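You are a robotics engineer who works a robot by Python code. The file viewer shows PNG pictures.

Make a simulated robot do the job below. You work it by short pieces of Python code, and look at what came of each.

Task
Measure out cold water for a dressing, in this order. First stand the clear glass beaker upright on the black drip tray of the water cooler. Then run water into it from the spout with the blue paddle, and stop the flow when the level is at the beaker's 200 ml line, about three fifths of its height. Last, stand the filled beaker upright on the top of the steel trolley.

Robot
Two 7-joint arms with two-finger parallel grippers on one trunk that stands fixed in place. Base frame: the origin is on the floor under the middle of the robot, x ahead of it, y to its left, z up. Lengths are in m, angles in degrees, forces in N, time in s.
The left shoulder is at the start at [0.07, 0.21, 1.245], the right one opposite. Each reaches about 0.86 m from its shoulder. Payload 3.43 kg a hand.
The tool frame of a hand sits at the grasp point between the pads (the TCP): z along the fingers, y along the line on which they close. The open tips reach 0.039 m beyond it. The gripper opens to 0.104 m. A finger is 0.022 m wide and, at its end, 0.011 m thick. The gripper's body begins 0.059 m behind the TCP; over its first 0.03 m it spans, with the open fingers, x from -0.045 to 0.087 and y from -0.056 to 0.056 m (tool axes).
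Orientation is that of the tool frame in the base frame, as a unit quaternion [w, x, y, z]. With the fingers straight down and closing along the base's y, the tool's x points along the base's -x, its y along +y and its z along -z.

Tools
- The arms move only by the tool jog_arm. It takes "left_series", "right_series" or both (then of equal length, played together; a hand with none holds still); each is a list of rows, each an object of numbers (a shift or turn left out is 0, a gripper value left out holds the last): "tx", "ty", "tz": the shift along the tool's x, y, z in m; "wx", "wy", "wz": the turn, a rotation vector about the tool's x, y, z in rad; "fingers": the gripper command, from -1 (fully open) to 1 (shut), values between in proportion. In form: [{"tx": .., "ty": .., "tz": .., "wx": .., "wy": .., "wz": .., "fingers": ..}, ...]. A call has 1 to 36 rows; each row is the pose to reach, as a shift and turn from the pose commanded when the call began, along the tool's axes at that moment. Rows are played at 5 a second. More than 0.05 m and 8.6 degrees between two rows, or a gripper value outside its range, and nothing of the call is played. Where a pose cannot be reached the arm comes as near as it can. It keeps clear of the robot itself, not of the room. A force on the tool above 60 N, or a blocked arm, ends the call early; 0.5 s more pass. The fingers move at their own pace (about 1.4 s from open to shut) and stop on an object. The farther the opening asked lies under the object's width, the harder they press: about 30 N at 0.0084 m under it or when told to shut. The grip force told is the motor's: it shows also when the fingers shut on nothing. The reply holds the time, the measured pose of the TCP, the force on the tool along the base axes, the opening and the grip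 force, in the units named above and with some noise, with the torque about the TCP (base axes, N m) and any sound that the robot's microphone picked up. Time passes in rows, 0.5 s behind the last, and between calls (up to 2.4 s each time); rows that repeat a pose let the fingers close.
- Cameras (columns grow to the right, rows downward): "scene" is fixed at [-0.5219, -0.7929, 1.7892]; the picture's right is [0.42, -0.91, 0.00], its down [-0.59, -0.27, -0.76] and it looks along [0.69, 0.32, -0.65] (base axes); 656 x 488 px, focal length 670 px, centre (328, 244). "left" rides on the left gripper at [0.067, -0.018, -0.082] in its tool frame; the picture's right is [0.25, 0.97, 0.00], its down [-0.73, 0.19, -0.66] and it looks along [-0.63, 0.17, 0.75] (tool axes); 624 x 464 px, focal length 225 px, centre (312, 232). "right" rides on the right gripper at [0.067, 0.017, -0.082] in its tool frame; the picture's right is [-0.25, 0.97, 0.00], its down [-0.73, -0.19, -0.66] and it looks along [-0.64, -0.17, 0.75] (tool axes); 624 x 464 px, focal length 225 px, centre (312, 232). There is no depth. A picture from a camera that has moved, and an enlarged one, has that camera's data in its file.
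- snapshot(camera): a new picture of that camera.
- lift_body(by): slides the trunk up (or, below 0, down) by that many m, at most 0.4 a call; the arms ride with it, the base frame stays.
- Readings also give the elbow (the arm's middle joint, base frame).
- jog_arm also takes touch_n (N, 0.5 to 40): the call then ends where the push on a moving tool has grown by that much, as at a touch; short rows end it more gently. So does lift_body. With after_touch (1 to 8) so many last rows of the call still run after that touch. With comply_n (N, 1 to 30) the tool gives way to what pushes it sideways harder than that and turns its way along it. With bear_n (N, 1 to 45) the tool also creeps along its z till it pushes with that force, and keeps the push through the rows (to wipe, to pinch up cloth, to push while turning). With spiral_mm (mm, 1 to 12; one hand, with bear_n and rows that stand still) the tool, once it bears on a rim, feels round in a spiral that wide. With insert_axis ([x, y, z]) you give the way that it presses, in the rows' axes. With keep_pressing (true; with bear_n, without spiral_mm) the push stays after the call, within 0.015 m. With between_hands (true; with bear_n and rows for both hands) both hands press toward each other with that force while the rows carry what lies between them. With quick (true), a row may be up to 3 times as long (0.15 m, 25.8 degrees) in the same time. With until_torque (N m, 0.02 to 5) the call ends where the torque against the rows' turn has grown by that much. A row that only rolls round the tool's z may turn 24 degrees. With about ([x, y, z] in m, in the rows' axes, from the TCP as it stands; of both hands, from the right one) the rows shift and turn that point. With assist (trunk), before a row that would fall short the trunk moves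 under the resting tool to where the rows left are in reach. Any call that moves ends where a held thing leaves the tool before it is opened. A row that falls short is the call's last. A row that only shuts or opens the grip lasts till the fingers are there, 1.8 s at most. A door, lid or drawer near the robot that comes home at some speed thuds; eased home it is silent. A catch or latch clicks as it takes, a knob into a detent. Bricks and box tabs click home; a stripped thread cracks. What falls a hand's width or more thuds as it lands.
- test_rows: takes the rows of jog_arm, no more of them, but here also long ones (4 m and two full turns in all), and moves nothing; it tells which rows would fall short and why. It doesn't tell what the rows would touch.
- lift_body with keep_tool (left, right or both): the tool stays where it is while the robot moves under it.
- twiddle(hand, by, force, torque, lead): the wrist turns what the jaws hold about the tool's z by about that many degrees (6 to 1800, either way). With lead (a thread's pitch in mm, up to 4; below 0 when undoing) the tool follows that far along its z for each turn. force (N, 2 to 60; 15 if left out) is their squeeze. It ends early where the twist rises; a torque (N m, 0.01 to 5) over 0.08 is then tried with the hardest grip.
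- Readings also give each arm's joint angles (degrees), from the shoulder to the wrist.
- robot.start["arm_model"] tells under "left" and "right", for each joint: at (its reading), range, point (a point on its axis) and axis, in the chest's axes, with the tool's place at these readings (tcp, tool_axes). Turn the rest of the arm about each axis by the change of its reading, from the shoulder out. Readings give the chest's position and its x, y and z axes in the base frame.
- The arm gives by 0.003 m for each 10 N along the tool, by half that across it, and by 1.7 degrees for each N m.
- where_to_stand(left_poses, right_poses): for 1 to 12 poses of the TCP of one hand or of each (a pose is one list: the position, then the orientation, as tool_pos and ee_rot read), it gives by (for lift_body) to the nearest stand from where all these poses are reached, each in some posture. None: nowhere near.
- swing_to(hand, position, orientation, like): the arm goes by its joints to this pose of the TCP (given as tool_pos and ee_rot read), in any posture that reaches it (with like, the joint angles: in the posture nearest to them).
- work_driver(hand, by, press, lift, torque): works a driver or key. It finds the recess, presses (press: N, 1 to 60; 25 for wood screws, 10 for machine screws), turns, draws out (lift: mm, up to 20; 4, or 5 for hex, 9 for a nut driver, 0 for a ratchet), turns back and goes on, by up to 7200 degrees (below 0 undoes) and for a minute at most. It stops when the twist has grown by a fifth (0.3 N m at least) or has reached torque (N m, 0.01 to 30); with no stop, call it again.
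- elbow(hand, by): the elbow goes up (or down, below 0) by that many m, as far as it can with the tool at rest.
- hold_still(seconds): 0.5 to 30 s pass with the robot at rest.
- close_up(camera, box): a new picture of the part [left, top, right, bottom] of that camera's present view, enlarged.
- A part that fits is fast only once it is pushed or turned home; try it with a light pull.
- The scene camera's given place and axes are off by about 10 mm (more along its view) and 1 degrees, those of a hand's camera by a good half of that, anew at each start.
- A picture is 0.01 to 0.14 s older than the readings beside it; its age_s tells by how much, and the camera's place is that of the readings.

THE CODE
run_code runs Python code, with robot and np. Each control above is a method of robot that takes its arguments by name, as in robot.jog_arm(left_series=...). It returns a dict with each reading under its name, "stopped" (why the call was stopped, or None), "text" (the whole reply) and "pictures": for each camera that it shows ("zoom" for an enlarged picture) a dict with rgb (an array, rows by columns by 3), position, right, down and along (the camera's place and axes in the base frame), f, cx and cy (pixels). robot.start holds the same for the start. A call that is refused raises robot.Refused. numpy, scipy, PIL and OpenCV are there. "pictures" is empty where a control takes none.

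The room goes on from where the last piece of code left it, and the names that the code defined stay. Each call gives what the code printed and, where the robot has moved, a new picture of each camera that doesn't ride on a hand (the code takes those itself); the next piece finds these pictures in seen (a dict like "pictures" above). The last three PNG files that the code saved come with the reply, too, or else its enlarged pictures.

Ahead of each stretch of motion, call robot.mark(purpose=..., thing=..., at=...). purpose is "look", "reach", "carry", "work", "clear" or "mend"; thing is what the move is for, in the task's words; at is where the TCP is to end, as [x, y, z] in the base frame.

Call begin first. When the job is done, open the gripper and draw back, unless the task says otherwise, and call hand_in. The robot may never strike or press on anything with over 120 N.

Request:
begin()

```text
The code runs in /workdir/runs/start0.
t: 0.0
left_tool_pos: [0.5026, -0.0163, 1.1892]
left_ee_rot: [0.0, 0.001, 1.0, 0.0]
left_force: [0.2, 0.6, -0.7]
left_wrist_torque: [-0.01, 0.01, 0.03]
left_grip_width: 0.1041
left_grasp_force: 0.0
left_joint angles: [143.3, -5.9, -135.8, 88.1, -37.9, 54.2, -172.2]
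left_elbow: [0.2954, 0.1519, 1.5133]
right_tool_pos: [0.3421, -0.514, 1.1985]
right_ee_rot: [0.0, 0.0, 1.0, 0.001]
right_force: [1.8, -0.5, 0.4]
right_wrist_torque: [0.0, -0.01, 0.01]
right_grip_width: 0.1039
right_grasp_force: 0.0
right_joint angles: [0.1, 136.0, -8.2, 104.9, -67.8, 41.9, 110.0]
right_elbow: [0.099, -0.4616, 1.4991]
trunk travel left (down, up): [-0.74, 0.2]
chest position: [0.0036, -0.0026, 1.2443]
chest axes: [[1.0, -0.0002, -0.003], [0.0002, 1.0, 0.0022], [0.003, -0.0022, 1.0]]
at 0 s; pictures: scene
```

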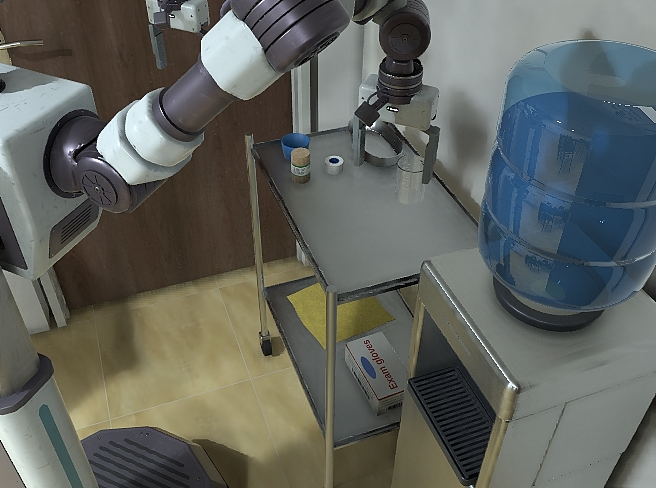

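```python
from PIL import Image
import json
print(robot.start.keys())
print(robot.start["arm_model"])
P={}
for c in ["scene","left","right"]:
    r=robot.snapshot(camera=c)
    p=r["pictures"][c]; P[c]=p
    print(c,{k:v for k,v in p.items() if k!='rgb'})
    Image.fromarray(p["rgb"]).resize((p["rgb"].shape[1]*2,p["rgb"].shape[0]*2),Image.LANCZOS).save(f"{c}0.png")
```

```text
dict_keys(['stopped', 'text', 't', 'left_tool_pos', 'left_ee_rot', 'left_force', 'left_wrist_torque', 'left_grip_width', 'left_grasp_force', 'left_joint angles', 'left_elbow', 'right_tool_pos', 'right_ee_rot', 'right_force', 'right_wrist_torque', 'right_grip_width', 'right_grasp_force', 'right_joint angles', 'right_elbow', 'trunk travel left (down, up)', 'chest position', 'chest axes', 'pictures', 'arm_model'])
{'left': {'at': [143.29, -5.88, -135.78, 88.13, -37.89, 54.25, -172.16], 'range': [[-66.0, 170.0], [-23.0, 147.0], [-147.0, 147.0], [2.0, 144.0], [-84.0, 84.0], [-115.0, 115.0], [-172.0, 172.0]], 'point': [[0.0662, 0.1416, 0.0001], [0.0662, 0.2123, 0.0], [0.1293, 0.2015, 0.0852], [0.2927, 0.1555, 0.2693], [0.4334, -0.0026, 0.1922], [0.4945, -0.0112, 0.1483], [0.4948, -0.0113, 0.0933]], 'axis': [[0.0, -1.0, 0.0022], [-0.8035, 0.0013, 0.5953], [-0.5922, 0.1006, -0.7995], [0.604, 0.7121, -0.3578], [-0.5744, 0.0778, -0.8148], [0.1375, 0.9905, -0.0023], [-0.0053, 0.0031, 1.0]], 'slides': [False, False, False, False, False, False, False], 'tcp': [0.4955, -0.0118, -0.0512], 'tool_axes': [[-1.0, 0.001, -0.0053], [0.001, 1.0, -0.003], [0.0053, -0.0031, -1.0]]}, 'right': {'at': [0.12, 135.97, -8.22, 104.88, -67.8, 41.92, 109.99], 'range': [[-66.0, 170.0], [-23.0, 147.0], [-147.0, 147.0], [2.0, 144.0], [-84.0, 84.0], [-115.0, 115.0], [-172.0, 172.0]], 'point': [[0.0662, -0.1361, 0.0007], [0.0662, -0.2068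, 0.0009], [0.0658, -0.2807, 0.0777], [0.0949, -0.4562, 0.2539], [0.3163, -0.4598, 0.2127], [0.3339, -0.5075, 0.1566], [0.3342, -0.5077, 0.1016]], 'axis': [[0.0, -1.0, 0.0022], [-1.0, 0.0, -0.0051], [-0.0037, -0.6935, 0.7205], [0.1395, 0.7131, 0.6871], [0.2507, -0.6967, 0.6721], [0.9397, 0.342, 0.004], [0.0056, -0.0037, -1.0]], 'slides': [False, False, False, False, False, False, False], 'tcp': [0.335, -0.5083, -0.0429], 'tool_axes': [[-1.0, -0.0002, -0.0056], [-0.0001, 1.0, -0.0037], [0.0056, -0.0037, -1.0]]}}
scene {'position': array([-0.5219, -0.7929,  1.7892]), 'right': array([ 0.4161, -0.9093,  0.    ]), 'down': array([-0.5938, -0.2718, -0.7573]), 'along': array([ 0.6886,  0.3151, -0.6531]), 'f': 670.4, 'cx': 328.0, 'cy': 244.0, 'age_s': 0.095}
left {'position': array([ 0.4349, -0.0355,  1.2717]), 'right': array([-2.504e-01,  9.681e-01,  7.000e-04]), 'down': array([0.7292, 0.1881, 0.6579]), 'along': array([ 0.6368,  0.1652, -0.7531]), 'f': 224.6, 'cx': 312.0, 'cy': 232.0, 'age_s': 0.038}
right {'position': array([ 0.2759, -0.4948,  1.2793]), 'right': array([2.532e-01, 9.674e-01, 4.000e-04]), 'down': array([ 0.7293, -0.1911,  0.6569]), 'along': array([ 0.6355, -0.1661, -0.7539]), 'f': 224.6, 'cx': 312.0, 'cy': 232.0, 'age_s': 0.016}
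at 0 s; pictures: scene0.png, left0.png, right0.png
```

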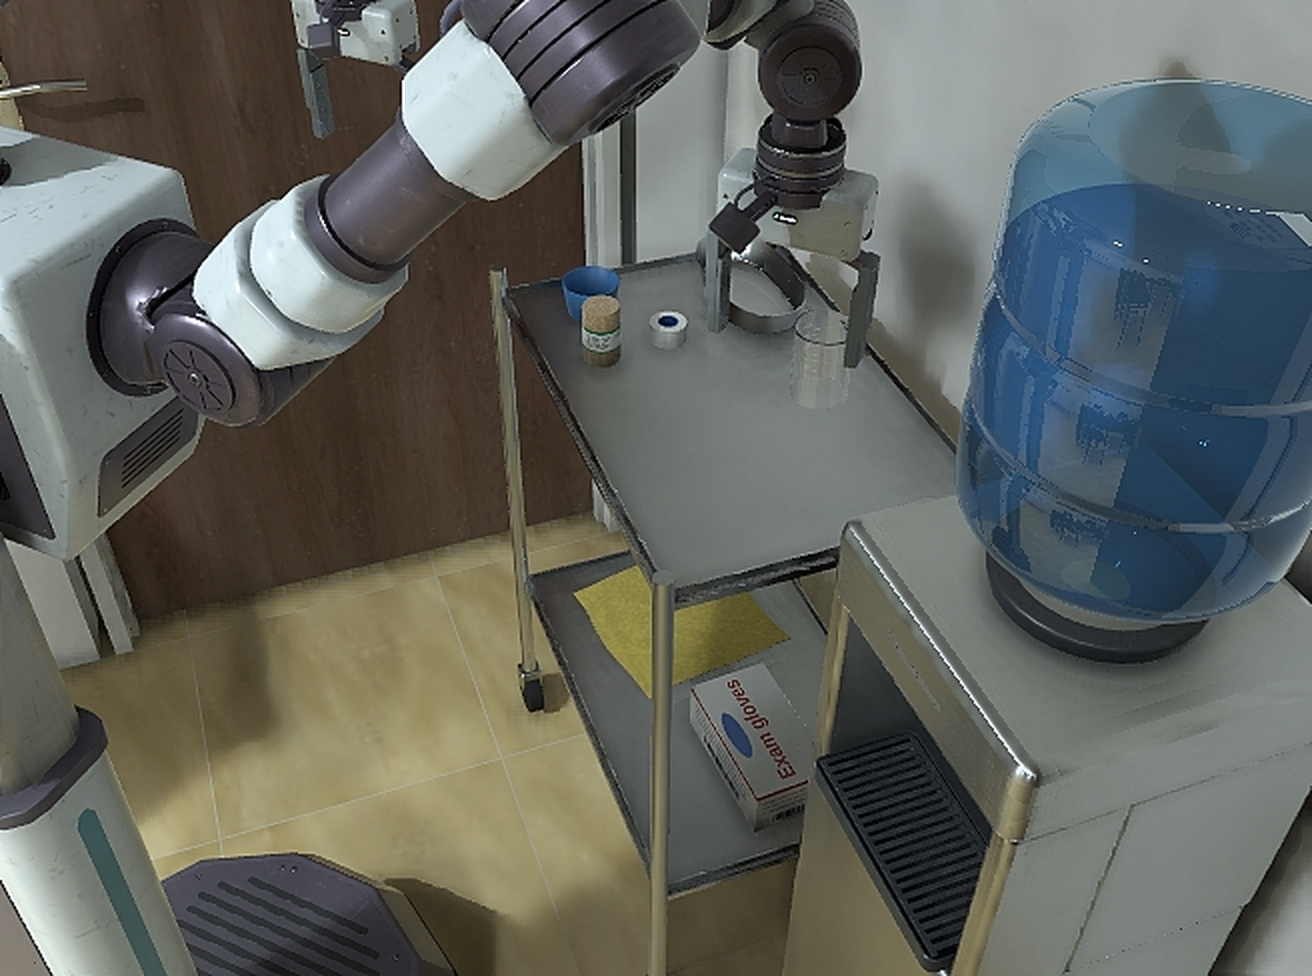

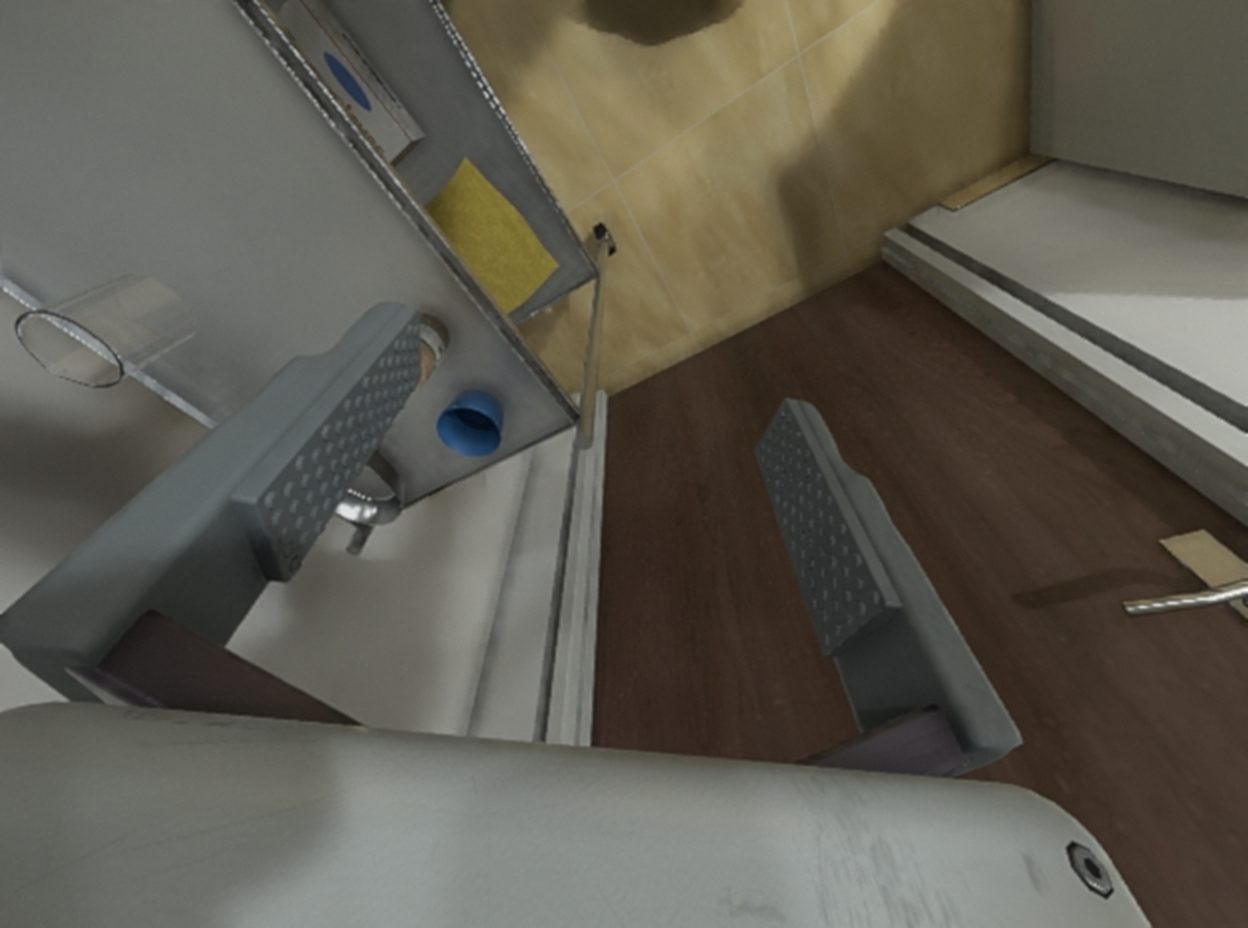

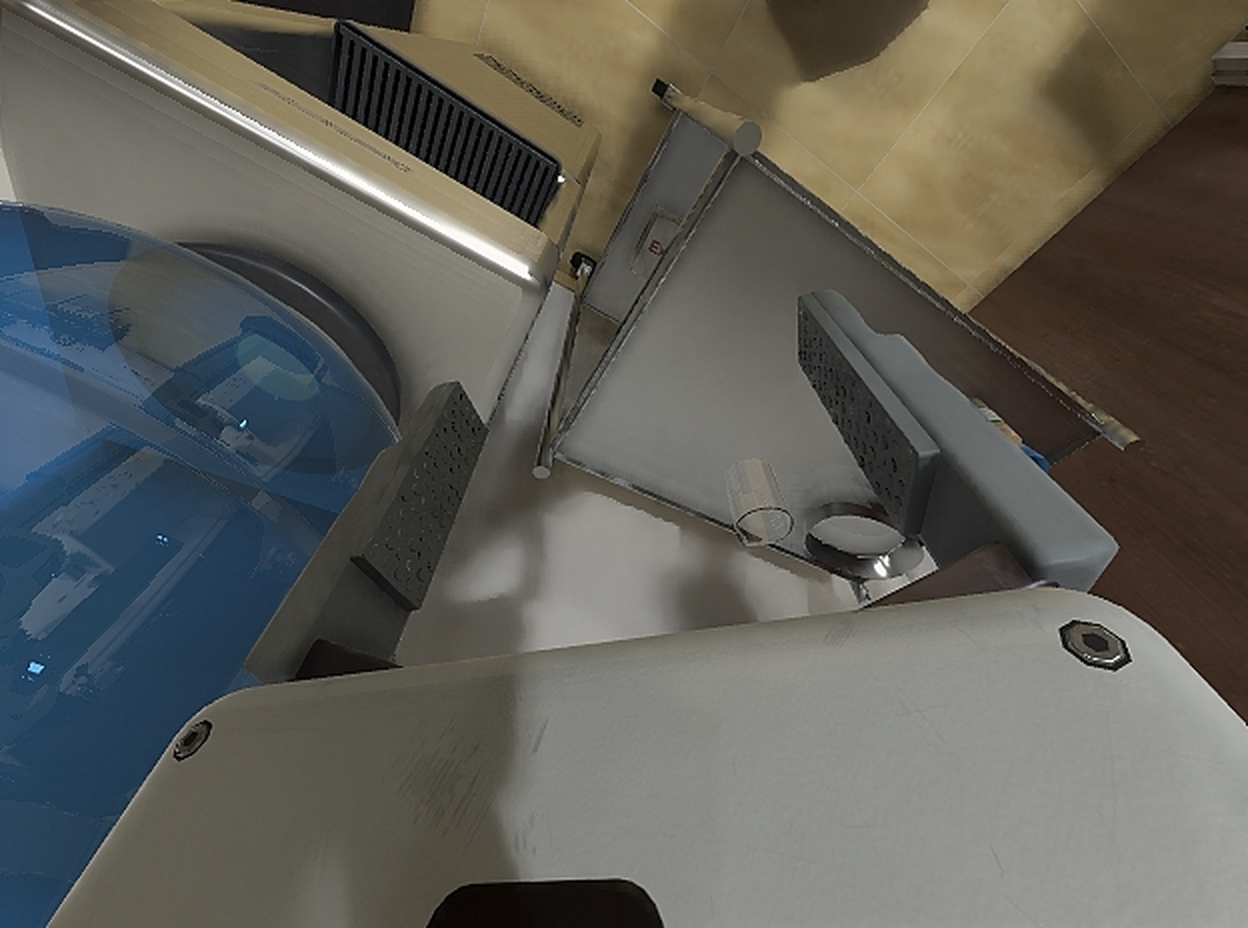

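```python
def ray(p,u,v):
    d=p["along"]+p["right"]*(u-p["cx"])/p["f"]+p["down"]*(v-p["cy"])/p["f"]
    return np.array(p["position"]),d/np.linalg.norm(d)
def tri(*obs):
    A=np.zeros((3,3));b=np.zeros(3);R=[]
    for p,u,v in obs:
        o,d=ray(p,u,v);M=np.eye(3)-np.outer(d,d);A+=M;b+=M@o;R.append((o,d))
    x=np.linalg.solve(A,b)
    return x,[float(np.linalg.norm(np.cross(x-o,d))) for o,d in R]
def onz(p,u,v,z):
    o,d=ray(p,u,v);return o+d*(z-o[2])/d[2]
def proj(p,X):
    d=np.array(X)-p["position"];z=d@p["along"]
    return np.array([p["cx"]+p["f"]*(d@p["right"])/z,p["cy"]+p["f"]*(d@p["down"])/z])
def zoom(cam,box,name):
    r=robot.close_up(camera=cam,box=box);p=r["pictures"]["zoom"]
    Image.fromarray(p["rgb"]).save(name+".png");print(name,p["rgb"].shape,p["f"],p["cx"],p["cy"]);return p
np.set_printoptions(precision=4,suppress=True)
Z={}
Z['sb']=zoom("scene",[360,130,470,212],"sb")
Z['lb']=zoom("left",[0,120,110,202],"lb")
Z['rb']=zoom("right",[325,210,435,292],"rb")
```

```text
sb (488, 656, 3) 3989.6 -189.8 678.4
lb (464, 624, 3) 1270.9 1765.5 633.8
rb (464, 624, 3) 1270.9 -72.8 124.5
at 0 s; pictures: sb.png, lb.png, rb.png
```

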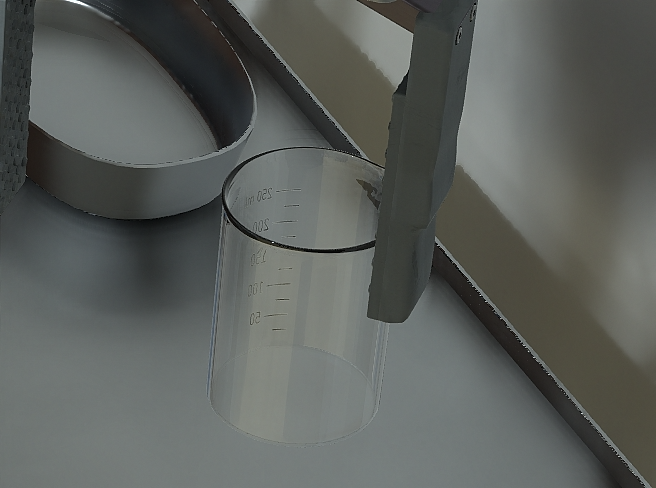

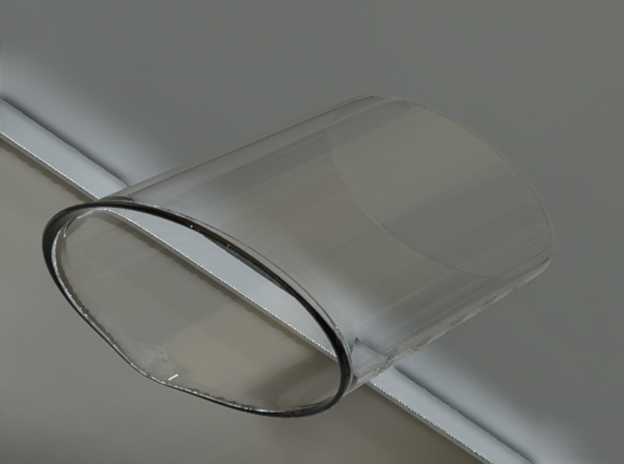

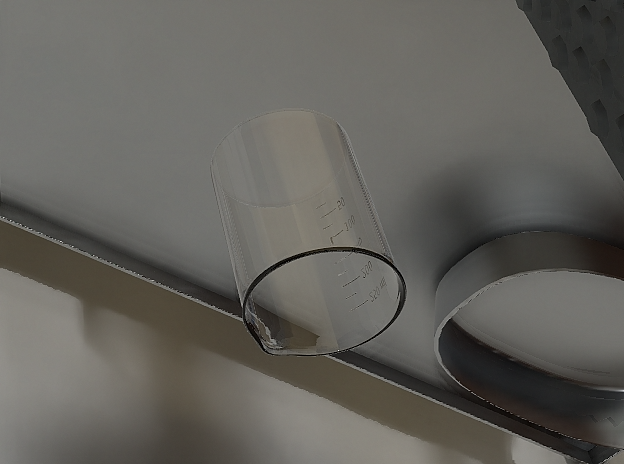

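```python
print('rim',tri((Z['sb'],309,199),(Z['lb'],196,308),(Z['rb'],324,302)))
print('rim',tri((Z['lb'],196,308),(Z['rb'],324,302)))
print('bot',tri((Z['sb'],295,396),(Z['lb'],440,187),(Z['rb'],279,158)))
print('bot',tri((Z['lb'],440,187),(Z['rb'],279,158)))
S,L,R=P['scene'],P['left'],P['right']
print('post near right',tri((S,663/2,578/2),(R,748/2,138/2)))
print('post near left',tri((S,498/2,270/2),(R,1133/2,444/2),(L,585/2,443/2)))
Z['sc']=zoom("scene",[380,240,580,488],"sc")
Z['rc']=zoom("right",[90,0,310,164],"rc")
Z['st']=zoom("scene",[230,110,490,304],"st")
```

```text
rim (array([ 0.7157, -0.4359,  0.9284]), [0.003312679847233865, 0.001247224462676259, 0.004507878524351398])
rim (array([ 0.7159, -0.4367,  0.926 ]), [0.0027575794677935613, 0.002757579467793589])
bot (array([ 0.7167, -0.437 ,  0.8363]), [0.002008785818442749, 0.0015076148091343546, 0.0034806915954169763])
bot (array([ 0.7163, -0.4369,  0.8352]), [0.0024814052471659512, 0.0024814052471660597])
post near right (array([ 0.3348, -0.4112,  0.8631]), [0.0025876676213771235, 0.002587667621377075])
post near left (array([0.7481, 0.0044, 0.872 ]), [0.0077229246177801456, 0.00732871290590387, 0.005216846253208134])
sc (488, 656, 3) 1319.1 28.9 7.9
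rc (464, 624, 3) 635.5 628.9 656.4
st (488, 656, 3) 1686.3 247.5 337.1
at 0 s; pictures: sc.png, rc.png, st.png
```

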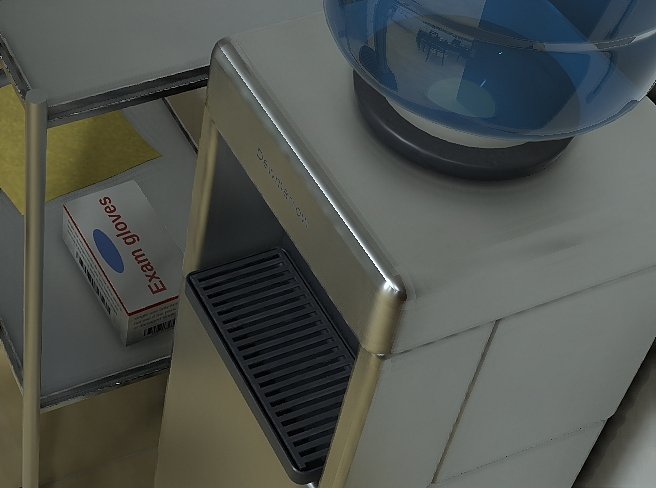

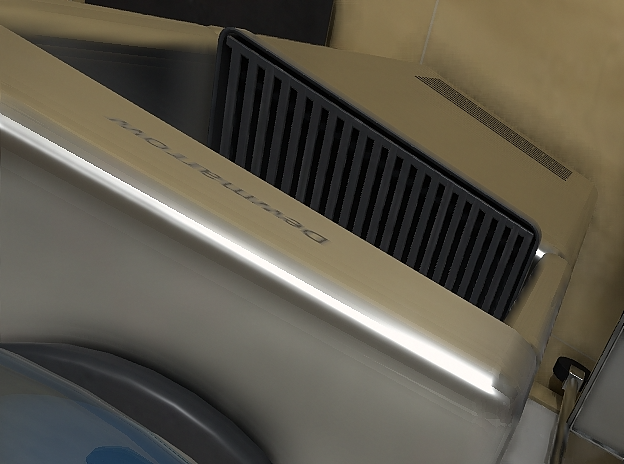

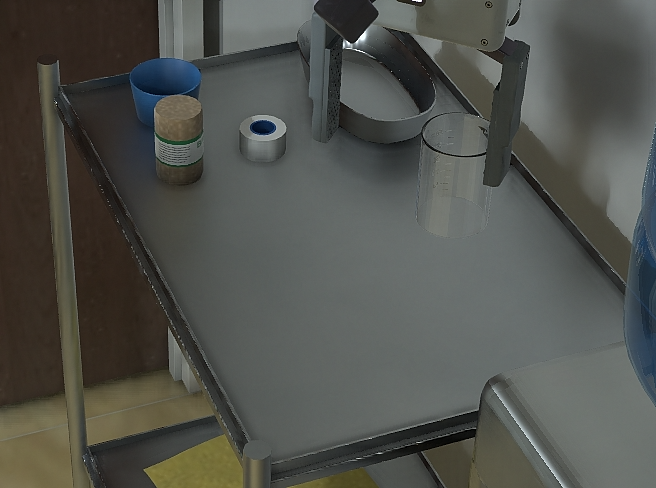

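```python
sc,rc,st=Z['sc'],Z['rc'],Z['st']
print('tray front, trolley side',tri((sc,188,277),(rc,539,227)))
print('tray front, far side',tri((sc,300,476),(rc,224,30)))
print('top corner trolley side',tri((sc,222,44),(rc,505,392)))
for z in [0.835]:
  print('cup',onz(st,166,115,z),'roll',onz(st,179,172,z),'tape',onz(st,262,150,z),'dish',onz(st,390,143,z),onz(st,345,130,z))
print('trolley far corner',onz(R,543/2,470/2,0.865))
for z in (0.97,1.0,1.03):
    print(z,onz(sc,222,44,z),onz(sc,396,288,z),onz(R,535/2,278/2,z),onz(R,2,4,z))
# rim radius
for p,pts in ((Z['sb'],[(222,197),(300,147),(320,251)]),(Z['rb'],[(243,308),(406,290),(335,248),(315,356),(268,353)]),(Z['lb'],[(43,245),(353,370),(120,199),(290,417),(150,380)])):
    for q in pts:
        X=onz(p,*q,0.928);print(q,X,np.linalg.norm(X[:2]-[0.716,-0.436]))
```

```text
tray front, trolley side (array([ 0.3307, -0.5842,  0.6732]), [0.0016321104202121732, 0.0016321104202121726])
tray front, far side (array([ 0.1676, -0.7551,  0.6623]), [0.0012713832766711858, 0.0012713832766712983])
top corner trolley side (array([ 0.3619, -0.5795,  0.9743]), [0.003365620647676012, 0.003365620647675888])
cup [ 0.7657 -0.112   0.835 ] roll [ 0.681  -0.1688  0.835 ] tape [ 0.7492 -0.2271  0.835 ] dish [ 0.8137 -0.3384  0.835 ] [ 0.8165 -0.2888  0.835 ]
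trolley far corner [ 0.6092 -0.6855  0.865 ]
0.97 [ 0.3696 -0.5807  0.97  ] [ 0.1608 -0.7885  0.97  ] [ 0.3613 -0.5788  0.97  ] [ 0.177  -0.7793  0.97  ]
1.0 [ 0.3369 -0.5885  1.    ] [ 0.1358 -0.7887  1.    ] [ 0.353  -0.5707  1.    ] [ 0.1866 -0.7517  1.    ]
1.03 [ 0.3043 -0.5962  1.03  ] [ 0.1108 -0.7889  1.03  ] [ 0.3448 -0.5625  1.03  ] [ 0.1962 -0.7241  1.03  ]
(222, 197) [ 0.7095 -0.4034  0.928 ] 0.033217993722629104
(300, 147) [ 0.755  -0.4191  0.928 ] 0.04246758426967908
(320, 251) [ 0.6907 -0.4496  0.928 ] 0.02867350412862162
(243, 308) [ 0.7044 -0.4699  0.928 ] 0.0358444469125726
(406, 290) [ 0.7101 -0.4036  0.928 ] 0.03293670275423371
(335, 248) [ 0.6769 -0.4308  0.928 ] 0.039412554110760264
(315, 356) [ 0.7444 -0.4426  0.928 ] 0.029112714320099188
(268, 353) [ 0.7371 -0.4622  0.928 ] 0.03364377763887378
(43, 245) [ 0.7058 -0.4688  0.928 ] 0.03436575883694947
(353, 370) [ 0.7297 -0.4021  0.928 ] 0.03654738615142105
(120, 199) [ 0.6847 -0.4401  0.928 ] 0.03159141786867639
(290, 417) [ 0.7536 -0.4287  0.928 ] 0.03829683239052492
(150, 380) [ 0.7491 -0.4637  0.928 ] 0.04316763102849217
at 0 s; pictures: none, as the robot has not moved
```

```python
from scipy.spatial.transform import Rotation as Rot, Slerp
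from scipy.optimize import least_squares
AM=robot.start["arm_model"]
def fk(q,hand='right',chest=None):
    m=AM[hand];Rm=np.eye(3);t=np.zeros(3);pts=[]
    for i in range(7):
        a=np.array(m['axis'][i]);a/=np.linalg.norm(a);p=np.array(m['point'][i])
        pts.append(Rm@p+t)
        Ri=Rot.from_rotvec(a*np.radians(q[i]-m['at'][i])).as_matrix()
        t=t+Rm@(p-Ri@p);Rm=Rm@Ri
    c=np.array([0.0036,-0.0026,1.2443]) if chest is None else np.array(chest)
    return Rm@np.array(m['tcp'])+t+c,Rm@np.array(m['tool_axes']).T,np.array(pts)+c
def ori(head,tilt,roll=0):
    h,t=np.radians(head),np.radians(tilt)
    z=np.array([np.cos(h)*np.cos(t),np.sin(h)*np.cos(t),-np.sin(t)])
    x=np.array([np.cos(h)*np.sin(t),np.sin(h)*np.sin(t),np.cos(t)])
    return np.c_[x,np.cross(z,x),z]@Rot.from_euler('z',roll,degrees=True).as_matrix()
def quat(M):
    x,y,z,w=Rot.from_matrix(M).as_quat();return [float(w),float(x),float(y),float(z)]
def mat(q): return Rot.from_quat([q[1],q[2],q[3],q[0]]).as_matrix()
def ik(p,M,q0,hand='right',chest=None,w=1e-4):
    rg=np.array(AM[hand]['range'])
    q0=np.clip(q0,rg[:,0]+.1,rg[:,1]-.1)
    def f(q):
        a,B,_=fk(q,hand,chest)
        return np.r_[a-p,0.3*Rot.from_matrix(B@M.T).as_rotvec(),w*np.radians(q-q0)]
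    s=least_squares(f,q0,bounds=(rg[:,0],rg[:,1]),x_scale=50)
    return s.x,np.linalg.norm(s.fun[:6])
rng=np.random.default_rng(0)
def sols(p,M,dz=0,n=25,hand='right'):
    rg=np.array(AM[hand]['range']);out=[]
    ch=[0.0036,-0.0026,1.2443+dz]
    for i in range(n):
        q,e=ik(np.array(p),M,rng.uniform(rg[:,0],rg[:,1]),hand,ch)
        if e<1e-3: out.append((q,fk(q,hand,ch)[2][3],np.min(np.minimum(q-rg[:,0],rg[:,1]-q))))
    out.sort(key=lambda o:o[1][2])
    for q,el,mg in out[::max(1,len(out)//7)]: print('  ',q.round(0),el.round(3),round(mg))
print(fk(robot.start['right_joint angles'])[:2])
for dz in (0,-0.2):
  print('dz',dz,'beaker');sols([0.716,-0.436,0.89],ori(-25,15),dz)
  print('tray L');sols([0.33,-0.675,0.725],ori(-44,15),dz)
  print('tray R');sols([0.26,-0.75,0.725],ori(-44,15),dz)
print(robot.where_to_stand(right_poses=[[0.716,-0.436,0.89]+quat(ori(-25,15)),[0.33,-0.675,0.725]+quat(ori(-44,15)),[0.26,-0.75,0.725]+quat(ori(-44,15)),[0.17,-0.59,0.75]+quat(ori(-44,15))])['text'])
```

```text
(array([ 0.3386, -0.5108,  1.2015]), array([[-1.    , -0.0004,  0.0054],
       [-0.0005,  1.    , -0.0045],
       [-0.0054, -0.0045, -1.    ]]))
dz 0 beaker
   [ 28.   3.  22.  67.   6. -19. 172.] [ 0.263 -0.242  0.948] 0
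   [  26.   12.    5.   67.   13.  -21. -172.] [ 0.25  -0.287  0.948] 0
   [  26.   17.   -4.   66.   17.  -23. -164.] [ 0.247 -0.311  0.953] 8
   [  31.   32.  -38.   65.   25.  -31. -134.] [ 0.252 -0.385  0.994] 38
   [ 53. -15.  87.  66. -18. -24. 115.] [ 0.352 -0.146  1.037] 8
   [ 66. -13. 115.  65. -24. -30.  92.] [ 0.388 -0.154  1.094] 10
   [  67.   43. -114.   66.   20.  -49.  -72.] [ 0.321 -0.432  1.125] 33
   [ 80.  -4. 147.  65. -26. -40.  61.] [ 0.415 -0.2    1.159] 0
tray L
   [  1.   9.  74.  62. -29.   2. 172.] [ 0.086 -0.297  0.9  ] 0
   [  3.   9.  78.  61. -33.   1. 168.] [ 0.096 -0.295  0.9  ] 4
   [ 30.  16. 141.  52. -59. -38. 117.] [ 0.217 -0.327  0.943] 6
   [ 32.  18. 147.  52. -59. -43. 112.] [ 0.225 -0.335  0.95 ] 0
   [ 32.  18. 147.  52. -59. -43. 112.] [ 0.225 -0.335  0.95 ] 0
   [ -15.   46.  -30.   56.   48.  -12. -102.] [ 0.03  -0.454  0.989] 36
   [170. 130. 132.  54.  54. -20. -91.] [ 0.048 -0.469  1.002] 0
   [ -1.  55. -72.  52.  58. -32. -79.] [ 0.076 -0.483  1.017] 26
   [  34.   54. -147.   55.   50.  -65.  -37.] [ 0.174 -0.489  1.05 ] 0
tray R
   [ -4.  24.  78.  41. -37.  12. 172.] [ 0.054 -0.384  0.935] 0
   [ -4.  24.  79.  40. -38.  11. 171.] [ 0.056 -0.384  0.935] 1
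   [  3.  26. 104.  32. -50.  -3. 147.] [ 0.082 -0.393  0.94 ] 25
   [  8.  28. 122.  28. -54. -16. 132.] [ 0.096 -0.398  0.944] 25
   [  9.  28. 125.  27. -54. -18. 129.] [ 0.1   -0.398  0.944] 22
   [ 16.  30. 147.  29. -53. -38. 111.] [ 0.128 -0.399  0.949] 0
   [-18.  43. -15.  39.  40.   9. -97.] [ 0.019 -0.447  0.985] 37
   [167. 133. 144.  33.  49.   0. -82.] [ 0.035 -0.456  0.99 ] 3
   [170. 131. 128.  29.  52.  -8. -71.] [ 0.045 -0.46   0.993] 0
   [  22.   55. -147.   39.   41.  -61.  -14.] [ 0.126 -0.491  1.035] 0
dz -0.2 beaker
   [  35.   20.   -1.   90.   15.  -55. -172.] [ 0.286 -0.331  0.789] 0
   [ 60. -20.  62.  91.  12. -44. 114.] [ 0.375 -0.111  0.889] 3
   [ 68. -23.  74.  91.   9. -43. 103.] [ 0.388 -0.098  0.929] 0
   [ 76.  57. -86.  91.  -9. -57. -80.] [ 0.281 -0.492  0.997] 53
   [  95.   55. -114.   90.  -13.  -56.  -61.] [ 0.297 -0.484  1.055] 33
   [ 114.   43. -147.   90.  -16.  -52.  -33.] [ 0.328 -0.439  1.132] 0
   [-62. 146.  18.  90. -17. -50. -17.] [ 0.348 -0.398  1.164] 1
tray L
   [   2.    7.   78.  105.  -40.  -33. -166.] [ 0.087 -0.286  0.697] 6
   [ 34.   9. 115. 101. -72. -49. 172.] [ 0.254 -0.292  0.751] 0
   [ -27.   24.   46.  106.   -5.  -27. -142.] [-0.056 -0.372  0.754] 30
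   [ -53.   55.   17.  105.   35.  -32. -116.] [-0.067 -0.507  0.904] 13
   [ 85.  33. 141. 106.   8. -91.  36.] [ 0.353 -0.421  0.999] 6
   [-37.  88. -41. 101.  69. -47. -92.] [ 0.069 -0.564  1.007] 15
   [169.  91. 111. 101.  70. -47. -92.] [ 0.074 -0.564  1.009] 1
tray R
   [   9.   19.  101.   89.  -62.  -33. -172.] [ 0.114 -0.353  0.722] 0
   [ -29.   25.   63.   94.  -22.  -15. -140.] [-0.065 -0.386  0.767] 32
   [ -30.   26.   61.   94.  -20.  -14. -139.] [-0.071 -0.39   0.772] 33
   [ -40.   32.   51.   94.   -6.  -13. -129.] [-0.101 -0.418  0.813] 26
   [ 120.  132. -147.   94.   21.  -15. -109.] [-0.11  -0.486  0.91 ] 0
   [ 70.  40. 131.  94.  26. -92.  36.] [ 0.306 -0.456  0.941] 16
   [ 71.  42. 147.  93. -36. -92.  82.] [ 0.301 -0.461  0.942] 0
   [  57.   93. -147.   88.   67.  -38.  -72.] [ 0.053 -0.565  1.026] 0
   [  17.   92. -110.   87.   69.  -40.  -71.] [ 0.065 -0.565  1.027] 15
   [159.  88. 106.  87.  70. -41. -69.] [ 0.072 -0.565  1.027] 11
by: -0.2
at 0 s; pictures: scene
```

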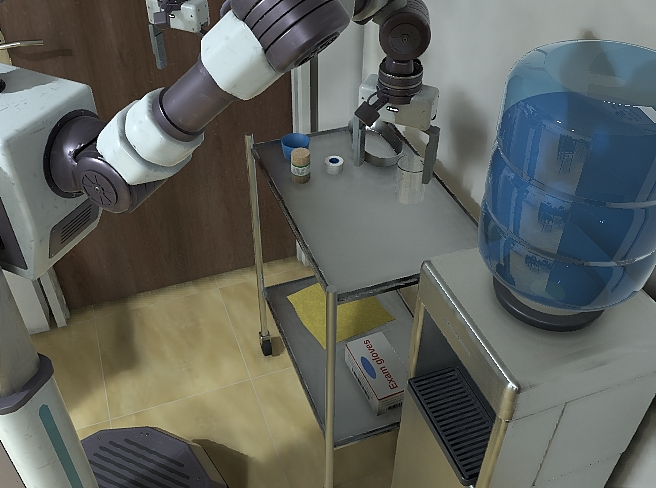

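```python
print('collar',onz(sc,354,88,0.985),onz(sc,573,143,0.985),onz(sc,470,181,0.975))
# bottle silhouette tangents
for p,q in ((S,(481,225)),(S,(498,130)),(S,(506,90)),(R,(199,220)),(R,(100,128)),(R,(20,102))):
    o,d=ray(p,*q);print(q,np.degrees(np.arctan2(d[1],d[0])),d)
n=np.array([0.724,-0.690,0]);tt=np.array([0.690,0.724,0]);up=np.array([0,0,1.])
F=np.array([0.255,-0.677,0])
def cc(X): X=np.array(X)-F;return np.array([X@n,X@tt,X[2]])
def cw(a,b,z): return F+a*n+b*tt+z*up
BOT=cw(0.175,0,0)
def dbox(X,lo,hi): return np.linalg.norm(np.maximum(0,np.maximum(np.array(lo)-X,X-np.array(hi))))
def clear(X):
    c=cc(X);d={}
    d['cooler']=dbox(c,[0,-0.16,0],[0.34,0.16,0.98])
    d['bottle']=np.hypot(max(0,np.linalg.norm((X-BOT)[:2])-0.14),max(0,X[2]-1.45,1.0-X[2]))
    Y=X-np.array([0.335,-0.411,0]);c2=np.array([(Y[0]-Y[1])*.7071,(Y[0]+Y[1])*.7071,Y[2]])
    d['trolley']=dbox(c2,[0,0,0],[0.39,0.59,0.837])
    d['rim']=min(dbox(c2,[0,0,0],[0.005,0.59,0.852]),dbox(c2,[0,0,0],[0.39,0.005,0.852]),dbox(c2,[-.012,-.012,0],[.012,.012,0.868]))
    return d
def spheres(q,ch=None):
    p,M,J=fk(q,'right',ch);s=[]
    for a in np.linspace(0,1,7): s.append(('up',J[1]+(J[3]-J[1])*a,0.06));s.append(('fore',J[3]+(J[4]-J[3])*a,0.05))
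    s.append(('wr',J[5],0.05));s.append(('wr',J[6],0.04))
    for x in(-0.045,0.087):
        for y in(-0.056,0.056):
            for z in(-0.059,-0.11): s.append(('body',p+M@[x,y,z],0))
    for y in(-0.06,0.06):s.append(('tip',p+M@[0,y,0.03],0.012))
    return s
def minclear(q,ch=None):
    return min((round(v-r,3),nm,k) for nm,X,r in spheres(q,ch) for k,v in clear(X).items())
print(BOT)
q0=np.array(robot.start['right_joint angles'])
B=np.array([0.716,-0.436,0.835])
Mg=ori(-25,15);pg=B+[0,0,0.055];pre=pg-0.13*Mg[:,2]+[0,0,0.03]
for seed in ([25,45,-45,85,25,-45,-120],[40,60,-70,85,25,-50,-95]):
    q1,e=ik(pre,Mg,np.array(seed,float));print(q1.round(),e,pre)
    for a in np.linspace(0,1,11):
        q=q0+(q1-q0)*a;p,M,J=fk(q);print(round(a,1),p,M[:,2],J[3],minclear(q))
```

```text
collar [ 0.3467 -0.7072  0.985 ] [ 0.358  -0.8895  0.985 ] [ 0.2894 -0.8196  0.975 ]
(481, 225) 8.19597857633979 [ 0.78    0.1123 -0.6156]
(498, 130) 8.309988343211023 [ 0.8561  0.125  -0.5015]
(506, 90) 8.277972795040618 [ 0.8827  0.1284 -0.4521]
(199, 220) -53.86799567823394 [ 0.4186 -0.5734 -0.7042]
(100, 128) -86.60319475504669 [ 0.0405 -0.6828 -0.7295]
(20, 102) -95.03968337500554 [-0.0666 -0.755  -0.6523]
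[ 0.3817 -0.7978  0.    ]
[  23.   45.  -50.  104.   52.  -54. -148.] 1.0836287731605452e-07 [ 0.6022 -0.3829  0.9536]
0.0 [ 0.3386 -0.5108  1.2015] [ 0.0054 -0.0045 -1.    ] [ 0.0986 -0.4587  1.4983] (np.float64(0.079), 'tip', 'bottle')
0.1 [ 0.3816 -0.5257  1.1536] [ 0.2077  0.0561 -0.9766] [ 0.0902 -0.4967  1.4551] (np.float64(0.047), 'body', 'bottle')
0.2 [ 0.4287 -0.5272  1.1139] [ 0.4164  0.1192 -0.9014] [ 0.0856 -0.527   1.4061] (np.float64(0.015), 'body', 'bottle')
0.3 [ 0.476  -0.5194  1.0849] [ 0.6112  0.1652 -0.7741] [ 0.0852 -0.5488  1.3529] (np.float64(0.036), 'body', 'bottle')
0.4 [ 0.5191 -0.507   1.0663] [ 0.7742  0.1754 -0.6081] [ 0.0892 -0.5615  1.2973] (np.float64(0.044), 'body', 'bottle')
0.5 [ 0.5551 -0.4934  1.0549] [ 0.893   0.1375 -0.4287] [ 0.0978 -0.5647  1.2409] (np.float64(0.065), 'body', 'bottle')
0.6 [ 0.5818 -0.4802  1.0457] [ 0.9624  0.0503 -0.2672] [ 0.1106 -0.5584  1.1857] (np.float64(0.091), 'wr', 'cooler')
0.7 [ 0.599  -0.4665  1.0335] [ 0.9852 -0.0744 -0.1543] [ 0.127  -0.5429  1.1333] (np.float64(0.074), 'fore', 'cooler')
0.8 [ 0.6072 -0.4488  1.0146] [ 0.9705 -0.2132 -0.1125] [ 0.1465 -0.5185  1.0853] (np.float64(0.09), 'fore', 'cooler')
0.9 [ 0.6079 -0.4227  0.9875] [ 0.9302 -0.335  -0.1501] [ 0.168  -0.486   1.0431] (np.float64(0.074), 'fore', 'rim')
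1.0 [ 0.6022 -0.3829  0.9536] [ 0.8754 -0.4082 -0.2588] [ 0.1905 -0.4463  1.0078] (np.float64(0.073), 'fore', 'rim')
[  41.   53.  -80.  104.   59.  -61. -134.] 1.7561267327553222e-07 [ 0.6022 -0.3829  0.9536]
0.0 [ 0.3386 -0.5108  1.2015] [ 0.0054 -0.0045 -1.    ] [ 0.0986 -0.4587  1.4983] (np.float64(0.079), 'tip', 'bottle')
0.1 [ 0.374  -0.538   1.1552] [ 0.2142  0.0314 -0.9763] [ 0.083  -0.4949  1.4582] (np.float64(0.044), 'body', 'bottle')
0.2 [ 0.415  -0.5512  1.1142] [ 0.4245  0.0647 -0.9031] [ 0.0735 -0.5242  1.4123] (np.float64(0.0), 'body', 'bottle')
0.3 [ 0.4578 -0.5529  1.0813] [ 0.6163  0.0816 -0.7833] [ 0.071  -0.5459  1.3626] (np.float64(0.0), 'body', 'bottle')
0.4 [ 0.4988 -0.5461  1.0569] [ 0.7726  0.0704 -0.631 ] [ 0.0757 -0.5596  1.3111] (np.float64(0.018), 'body', 'bottle')
0.5 [ 0.5347 -0.5331  1.0393] [ 0.8828  0.0248 -0.4691] [ 0.0878 -0.5651  1.2598] (np.float64(0.029), 'body', 'bottle')
0.6 [ 0.5633 -0.5152  1.0254] [ 0.9445 -0.0537 -0.3242] [ 0.1066 -0.5622  1.2108] (np.float64(0.059), 'body', 'bottle')
0.7 [ 0.584  -0.4925  1.0117] [ 0.9632 -0.1545 -0.2202] [ 0.1315 -0.5513  1.1658] (np.float64(0.069), 'fore', 'cooler')
0.8 [ 0.5969 -0.464   0.9958] [ 0.9498 -0.2607 -0.173 ] [ 0.1612 -0.5328  1.1265] (np.float64(0.082), 'fore', 'cooler')
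0.9 [ 0.6028 -0.4279  0.9763] [ 0.9171 -0.3518 -0.188 ] [ 0.1942 -0.5072  1.094 ] (np.float64(0.075), 'fore', 'rim')
1.0 [ 0.6022 -0.3829  0.9536] [ 0.8754 -0.4082 -0.2588] [ 0.2291 -0.4753  1.0692] (np.float64(0.075), 'fore', 'rim')
at 0 s; pictures: none, as the robot has not moved
```

```python
def rows_from(p0,M0,poses,fingers=None):
    rows=[]
    for i,(p,M) in enumerate(poses):
        t=M0.T@(np.array(p)-p0);w=Rot.from_matrix(M0.T@M).as_rotvec()
        r=dict(zip(['tx','ty','tz','wx','wy','wz'],map(float,np.r_[t,w])))
        if fingers is not None: r['fingers']=float(fingers[i] if np.ndim(fingers) else fingers)
        rows.append(r)
    return rows
def bez(pts,s):
    pts=[np.array(p,float) for p in pts]
    while len(pts)>1: pts=[a+(b-a)*s for a,b in zip(pts,pts[1:])]
    return pts[0]
def sim(q,poses,ch=None,every=2):
    for i,(p,M) in enumerate(poses):
        q,e=ik(p,M,q,chest=ch,w=3e-3)
        if i%every==0 or i==len(poses)-1: print(i,np.round(p,3),M[:,2].round(2),q.round(),round(e,4),fk(q,chest=ch)[2][3].round(2),*minclear(q,ch))
    return q
def steps(p0,M0,poses):
    a=[(p0,M0)]+poses
    return max(np.linalg.norm(x[0]-y[0]) for x,y in zip(a,a[1:])),max(np.degrees(Rot.from_matrix(x[1].T@y[1]).magnitude()) for x,y in zip(a,a[1:]))
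p0=np.array(robot.start['right_tool_pos']);M0=mat(robot.start['right_ee_rot'])
w=Rot.from_matrix(M0.T@Mg).as_rotvec();print(np.degrees(w),np.degrees(np.linalg.norm(w)))
w2=w*(1-2*np.pi/np.linalg.norm(w))
for ww in (w,w2):
    N=26
    poses=[(bez([p0,[0.45,-0.42,1.17],[0.55,-0.36,1.03],pre],s),M0@Rot.from_rotvec(ww*s).as_matrix()) for s in np.arange(1,N+1)/N]
    print(steps(p0,M0,poses));sim(q0,poses)
    print(robot.test_rows(right_series=rows_from(p0,M0,poses))['text'])
```

```text
[  96.722    21.5626 -125.9927] 160.29426505089958
(np.float64(0.016811945121196888), np.float64(6.1651640404192385))
0 [ 0.355 -0.503  1.195] [-0.01 -0.06 -1.  ] [ -4. 138.  -5. 106. -66.  39. 109.] 0.0 [ 0.12 -0.45  1.5 ] 0.082 tip bottle
2 [ 0.379 -0.483  1.184] [-0.02 -0.19 -0.98] [-11. 142.   0. 110. -63.  33. 109.] 0.0 [ 0.15 -0.43  1.51] 0.1 tip bottle
4 [ 0.403 -0.464  1.171] [-0.   -0.32 -0.95] [-17. 147.   4. 114. -61.  26. 109.] 0.0 [ 0.19 -0.4   1.52] 0.124 tip bottle
6 [ 0.427 -0.446  1.155] [ 0.04 -0.44 -0.9 ] [-25. 147.  14. 116. -67.  17. 107.] 0.0 [ 0.22 -0.4   1.51] 0.151 body bottle
8 [ 0.45  -0.431  1.136] [ 0.09 -0.54 -0.84] [-34. 147.  24. 117. -75.   8. 104.] 0.0 [ 0.26 -0.39  1.48] 0.175 tip cooler
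10 [ 0.472 -0.417  1.116] [ 0.17 -0.62 -0.76] [-44. 147.  34. 118. -84.  -2. 102.] 0.0 [ 0.3  -0.39  1.45] 0.171 tip cooler
12 [ 0.493 -0.405  1.094] [ 0.26 -0.68 -0.68] [-50. 147.  36. 119. -84. -12.  96.] 0.0183 [ 0.32 -0.39  1.43] 0.161 tip cooler
14 [ 0.513 -0.395  1.071] [ 0.36 -0.71 -0.6 ] [-56. 147.  37. 118. -84. -23.  89.] 0.0328 [ 0.34 -0.39  1.4 ] 0.16 tip cooler
16 [ 0.532 -0.387  1.049] [ 0.47 -0.72 -0.52] [-62. 147.  38. 116. -84. -35.  80.] 0.0412 [ 0.35 -0.39  1.37] 0.155 tip trolley
18 [ 0.55  -0.381  1.026] [ 0.57 -0.69 -0.44] [-66. 147.  38. 115. -84. -45.  72.] 0.0437 [ 0.36 -0.39  1.35] 0.148 tip trolley
20 [ 0.567 -0.379  1.004] [ 0.67 -0.64 -0.38] [-66. 147.  32. 115. -75. -54.  58.] 0.0525 [ 0.36 -0.39  1.35] 0.146 tip trolley
22 [ 0.582 -0.378  0.982] [ 0.76 -0.56 -0.32] [-66. 147.  22. 114. -52. -65.  34.] 0.0537 [ 0.36 -0.39  1.34] 0.133 tip trolley
24 [ 0.596 -0.381  0.963] [ 0.84 -0.46 -0.27] [-66. 147.  11. 114. -16. -72.  -1.] 0.0474 [ 0.36 -0.4   1.34] 0.129 body trolley
25 [ 0.602 -0.383  0.954] [ 0.88 -0.41 -0.26] [-66. 147.   7. 113.  -4. -72. -15.] 0.0485 [ 0.36 -0.4   1.34] 0.131 body trolley
right hand would fall short: row 12, 13, 14, 15, 16, 17, 18, 19, 20, 21, 22, 23, 24, 25, 26 (row 12: joint 2, 5 at its end (1 is at the shoulder); short by 0.017 m and 6.0 degrees; another posture of the arm reaches the last pose; with assist the robot looks for a place from which the rows are in reach)
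(np.float64(0.016811945121196888), np.float64(7.680989805734677))
0 [ 0.355 -0.503  1.195] [ 0.02  0.08 -1.  ] [ -2. 133.  -6. 102. -67.  45. 116.] 0.0 [ 0.11 -0.47  1.49] 0.085 body bottle
2 [ 0.379 -0.483  1.184] [ 0.09  0.23 -0.97] [ -3. 127.  -1.  99. -66.  47. 130.] 0.0 [ 0.11 -0.49  1.46] 0.08 wr bottle
4 [ 0.403 -0.464  1.171] [ 0.19  0.35 -0.92] [ -2. 119.   3. 100. -64.  45. 146.] 0.0 [ 0.11 -0.52  1.42] 0.074 wr bottle
6 [ 0.427 -0.446  1.155] [ 0.3   0.45 -0.84] [ -0. 110.   6. 101. -61.  40. 162.] 0.0 [ 0.1  -0.54  1.37] 0.073 wr bottle
8 [ 0.45  -0.431  1.136] [ 0.43  0.5  -0.75] [-23.  93.  41. 103. -71.  28. 172.] 0.0017 [ 0.11 -0.56  1.27] 0.077 wr bottle
10 [ 0.472 -0.417  1.116] [ 0.56  0.51 -0.65] [ 21.  72.  13.  98. -84.  16. 172.] 0.0282 [ 0.13 -0.55  1.16] 0.051 fore bottle
12 [ 0.493 -0.405  1.094] [ 0.69  0.47 -0.55] [ 15.  57.  26.  96. -84.   5. 172.] 0.055 [ 0.14 -0.52  1.08] 0.042 fore bottle
14 [ 0.513 -0.395  1.071] [ 0.8   0.4  -0.45] [ 15.  38.  38.  99. -84. -11. 172.] 0.0681 [ 0.16 -0.44  0.99] 0.069 fore bottle
16 [ 0.532 -0.387  1.049] [ 0.88  0.28 -0.37] [ 18.  17.  49. 105. -84. -29. 172.] 0.0625 [ 0.19 -0.34  0.94] 0.068 fore cooler
18 [ 0.55  -0.381  1.026] [ 0.94  0.15 -0.3 ] [ 25.   1.  60. 109. -84. -44. 172.] 0.0395 [ 0.23 -0.24  0.93] 0.083 fore rim
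20 [ 0.567 -0.379  1.004] [ 0.97 -0.01 -0.26] [ 33. -10.  72. 112. -84. -53. 172.] 0.0061 [ 0.27 -0.18  0.95] 0.087 fore rim
22 [ 0.582 -0.378  0.982] [ 0.96 -0.18 -0.24] [ 35. -22.  75. 112. -57. -53. 152.] 0.0001 [ 0.27 -0.1   0.97] 0.087 fore rim
24 [ 0.596 -0.381  0.963] [ 0.91 -0.33 -0.24] [ 24. -23.  52. 109. -19. -43. 149.] 0.0001 [ 0.23 -0.09  0.95] 0.092 body trolley
25 [ 0.602 -0.383  0.954] [ 0.88 -0.41 -0.26] [ 23. -23.  45. 107.  -5. -39. 149.] 0.0 [ 0.22 -0.09  0.95] 0.088 body trolley
right hand would fall short: row 9, 10, 11, 12, 13, 14, 15, 16, 17, 18, 19, 20, 21, 22, 23, 24, 25, 26 (row 9: joint 7 at its end (1 is at the shoulder); short by 0.003 m and 1.0 degrees; another posture of the arm reaches the last pose; with assist the robot looks for a place from which the rows are in reach)
at 0 s; pictures: scene
```

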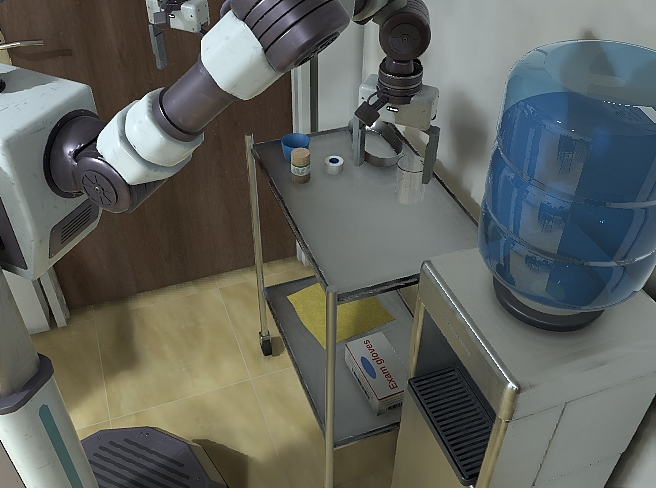

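```python
q1,e=ik(pre,Mg,np.array([25,45,-45,85,25,-45,-120.]))
N=26
ss=np.arange(1,N+1)/N
poses=[]
dM=fk(q0)[1].T@M0
for s in ss:
    p,M,_=fk(q0+(q1-q0)*s)
    poses.append((bez([p0,[0.47,-0.44,1.10],[0.57,-0.40,1.03],pre],s),M))
print(steps(p0,M0,poses));qq=sim(q0,poses)
print(robot.test_rows(right_series=rows_from(p0,M0,poses))['text'])
more=[(bez([pre,pg-0.06*Mg[:,2],pg],s),Mg) for s in np.arange(1,7)/6]
qq=sim(qq,more)
print(robot.test_rows(right_series=rows_from(p0,M0,poses+more))['text'])
```

```text
(np.float64(0.020268285708601123), np.float64(12.60751439584949))
0 [ 0.357 -0.506  1.187] [ 0.08  0.02 -1.  ] [  1. 133.  -8. 106. -63.  38. 102.] 0.0 [ 0.1  -0.47  1.49] 0.082 tip bottle
2 [ 0.385 -0.49   1.165] [ 0.24  0.07 -0.97] [  5. 127.  -9. 111. -55.  31.  87.] 0.0 [ 0.08 -0.49  1.46] 0.075 body bottle
4 [ 0.413 -0.475  1.145] [ 0.4   0.11 -0.91] [  9. 121. -12. 115. -48.  22.  70.] 0.0 [ 0.07 -0.52  1.43] 0.068 body bottle
6 [ 0.439 -0.461  1.124] [ 0.55  0.15 -0.82] [ 14. 115. -19. 119. -40.  11.  51.] 0.0 [ 0.06 -0.54  1.39] 0.081 body bottle
8 [ 0.463 -0.449  1.105] [ 0.69  0.18 -0.7 ] [ 19. 110. -28. 121. -29.   1.  30.] 0.0 [ 0.06 -0.55  1.36] 0.105 body bottle
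10 [ 0.486 -0.437  1.086] [ 0.81  0.17 -0.57] [ 20. 105. -37. 123. -15. -10.   8.] 0.0 [ 0.07 -0.56  1.32] 0.108 body bottle
12 [ 0.508 -0.427  1.068] [ 0.89  0.14 -0.43] [ 18.  98. -43. 123.   0. -19. -16.] 0.0 [ 0.08 -0.56  1.28] 0.117 body bottle
14 [ 0.528 -0.418  1.05 ] [ 0.95  0.07 -0.3 ] [ 16.  89. -46. 122.  14. -27. -41.] 0.0 [ 0.1  -0.56  1.23] 0.122 body cooler
16 [ 0.546 -0.409  1.032] [ 0.98 -0.01 -0.2 ] [ 14.  79. -47. 119.  26. -32. -66.] 0.0 [ 0.11 -0.55  1.16] 0.119 fore cooler
18 [ 0.562 -0.402  1.015] [ 0.98 -0.12 -0.13] [ 15.  69. -48. 116.  36. -37. -90.] 0.0 [ 0.13 -0.53  1.11] 0.107 fore rim
20 [ 0.576 -0.395  0.997] [ 0.97 -0.22 -0.11] [  17.   59.  -50.  112.   45.  -40. -111.] 0.0 [ 0.15 -0.5   1.06] 0.077 fore rim
22 [ 0.588 -0.39   0.98 ] [ 0.94 -0.32 -0.14] [  20.   53.  -52.  109.   51.  -45. -129.] 0.0 [ 0.17 -0.48  1.03] 0.069 fore rim
24 [ 0.598 -0.385  0.962] [ 0.9  -0.39 -0.21] [  23.   48.  -54.  105.   54.  -51. -142.] 0.0 [ 0.19 -0.46  1.02] 0.07 fore rim
25 [ 0.602 -0.383  0.954] [ 0.88 -0.41 -0.26] [  25.   47.  -55.  104.   54.  -55. -146.] 0.0 [ 0.2  -0.45  1.02] 0.073 fore rim
every row is in reach
0 [ 0.622 -0.392  0.939] [ 0.88 -0.41 -0.26] [  26.   46.  -53.   98.   46.  -52. -139.] 0.0 [ 0.2  -0.45  1.02] 0.061 fore rim
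2 [ 0.661 -0.41   0.914] [ 0.88 -0.41 -0.26] [  29.   43.  -51.   85.   36.  -45. -131.] 0.0 [ 0.22 -0.43  1.01] 0.043 fore rim
4 [ 0.698 -0.428  0.896] [ 0.88 -0.41 -0.26] [  33.   38.  -49.   72.   29.  -38. -126.] 0.0 [ 0.24 -0.41  1.01] 0.031 body trolley
5 [ 0.716 -0.436  0.89 ] [ 0.88 -0.41 -0.26] [  35.   36.  -49.   65.   26.  -34. -125.] 0.0 [ 0.26 -0.4   1.01] 0.025 body trolley
every row is in reach
at 0 s; pictures: scene
```

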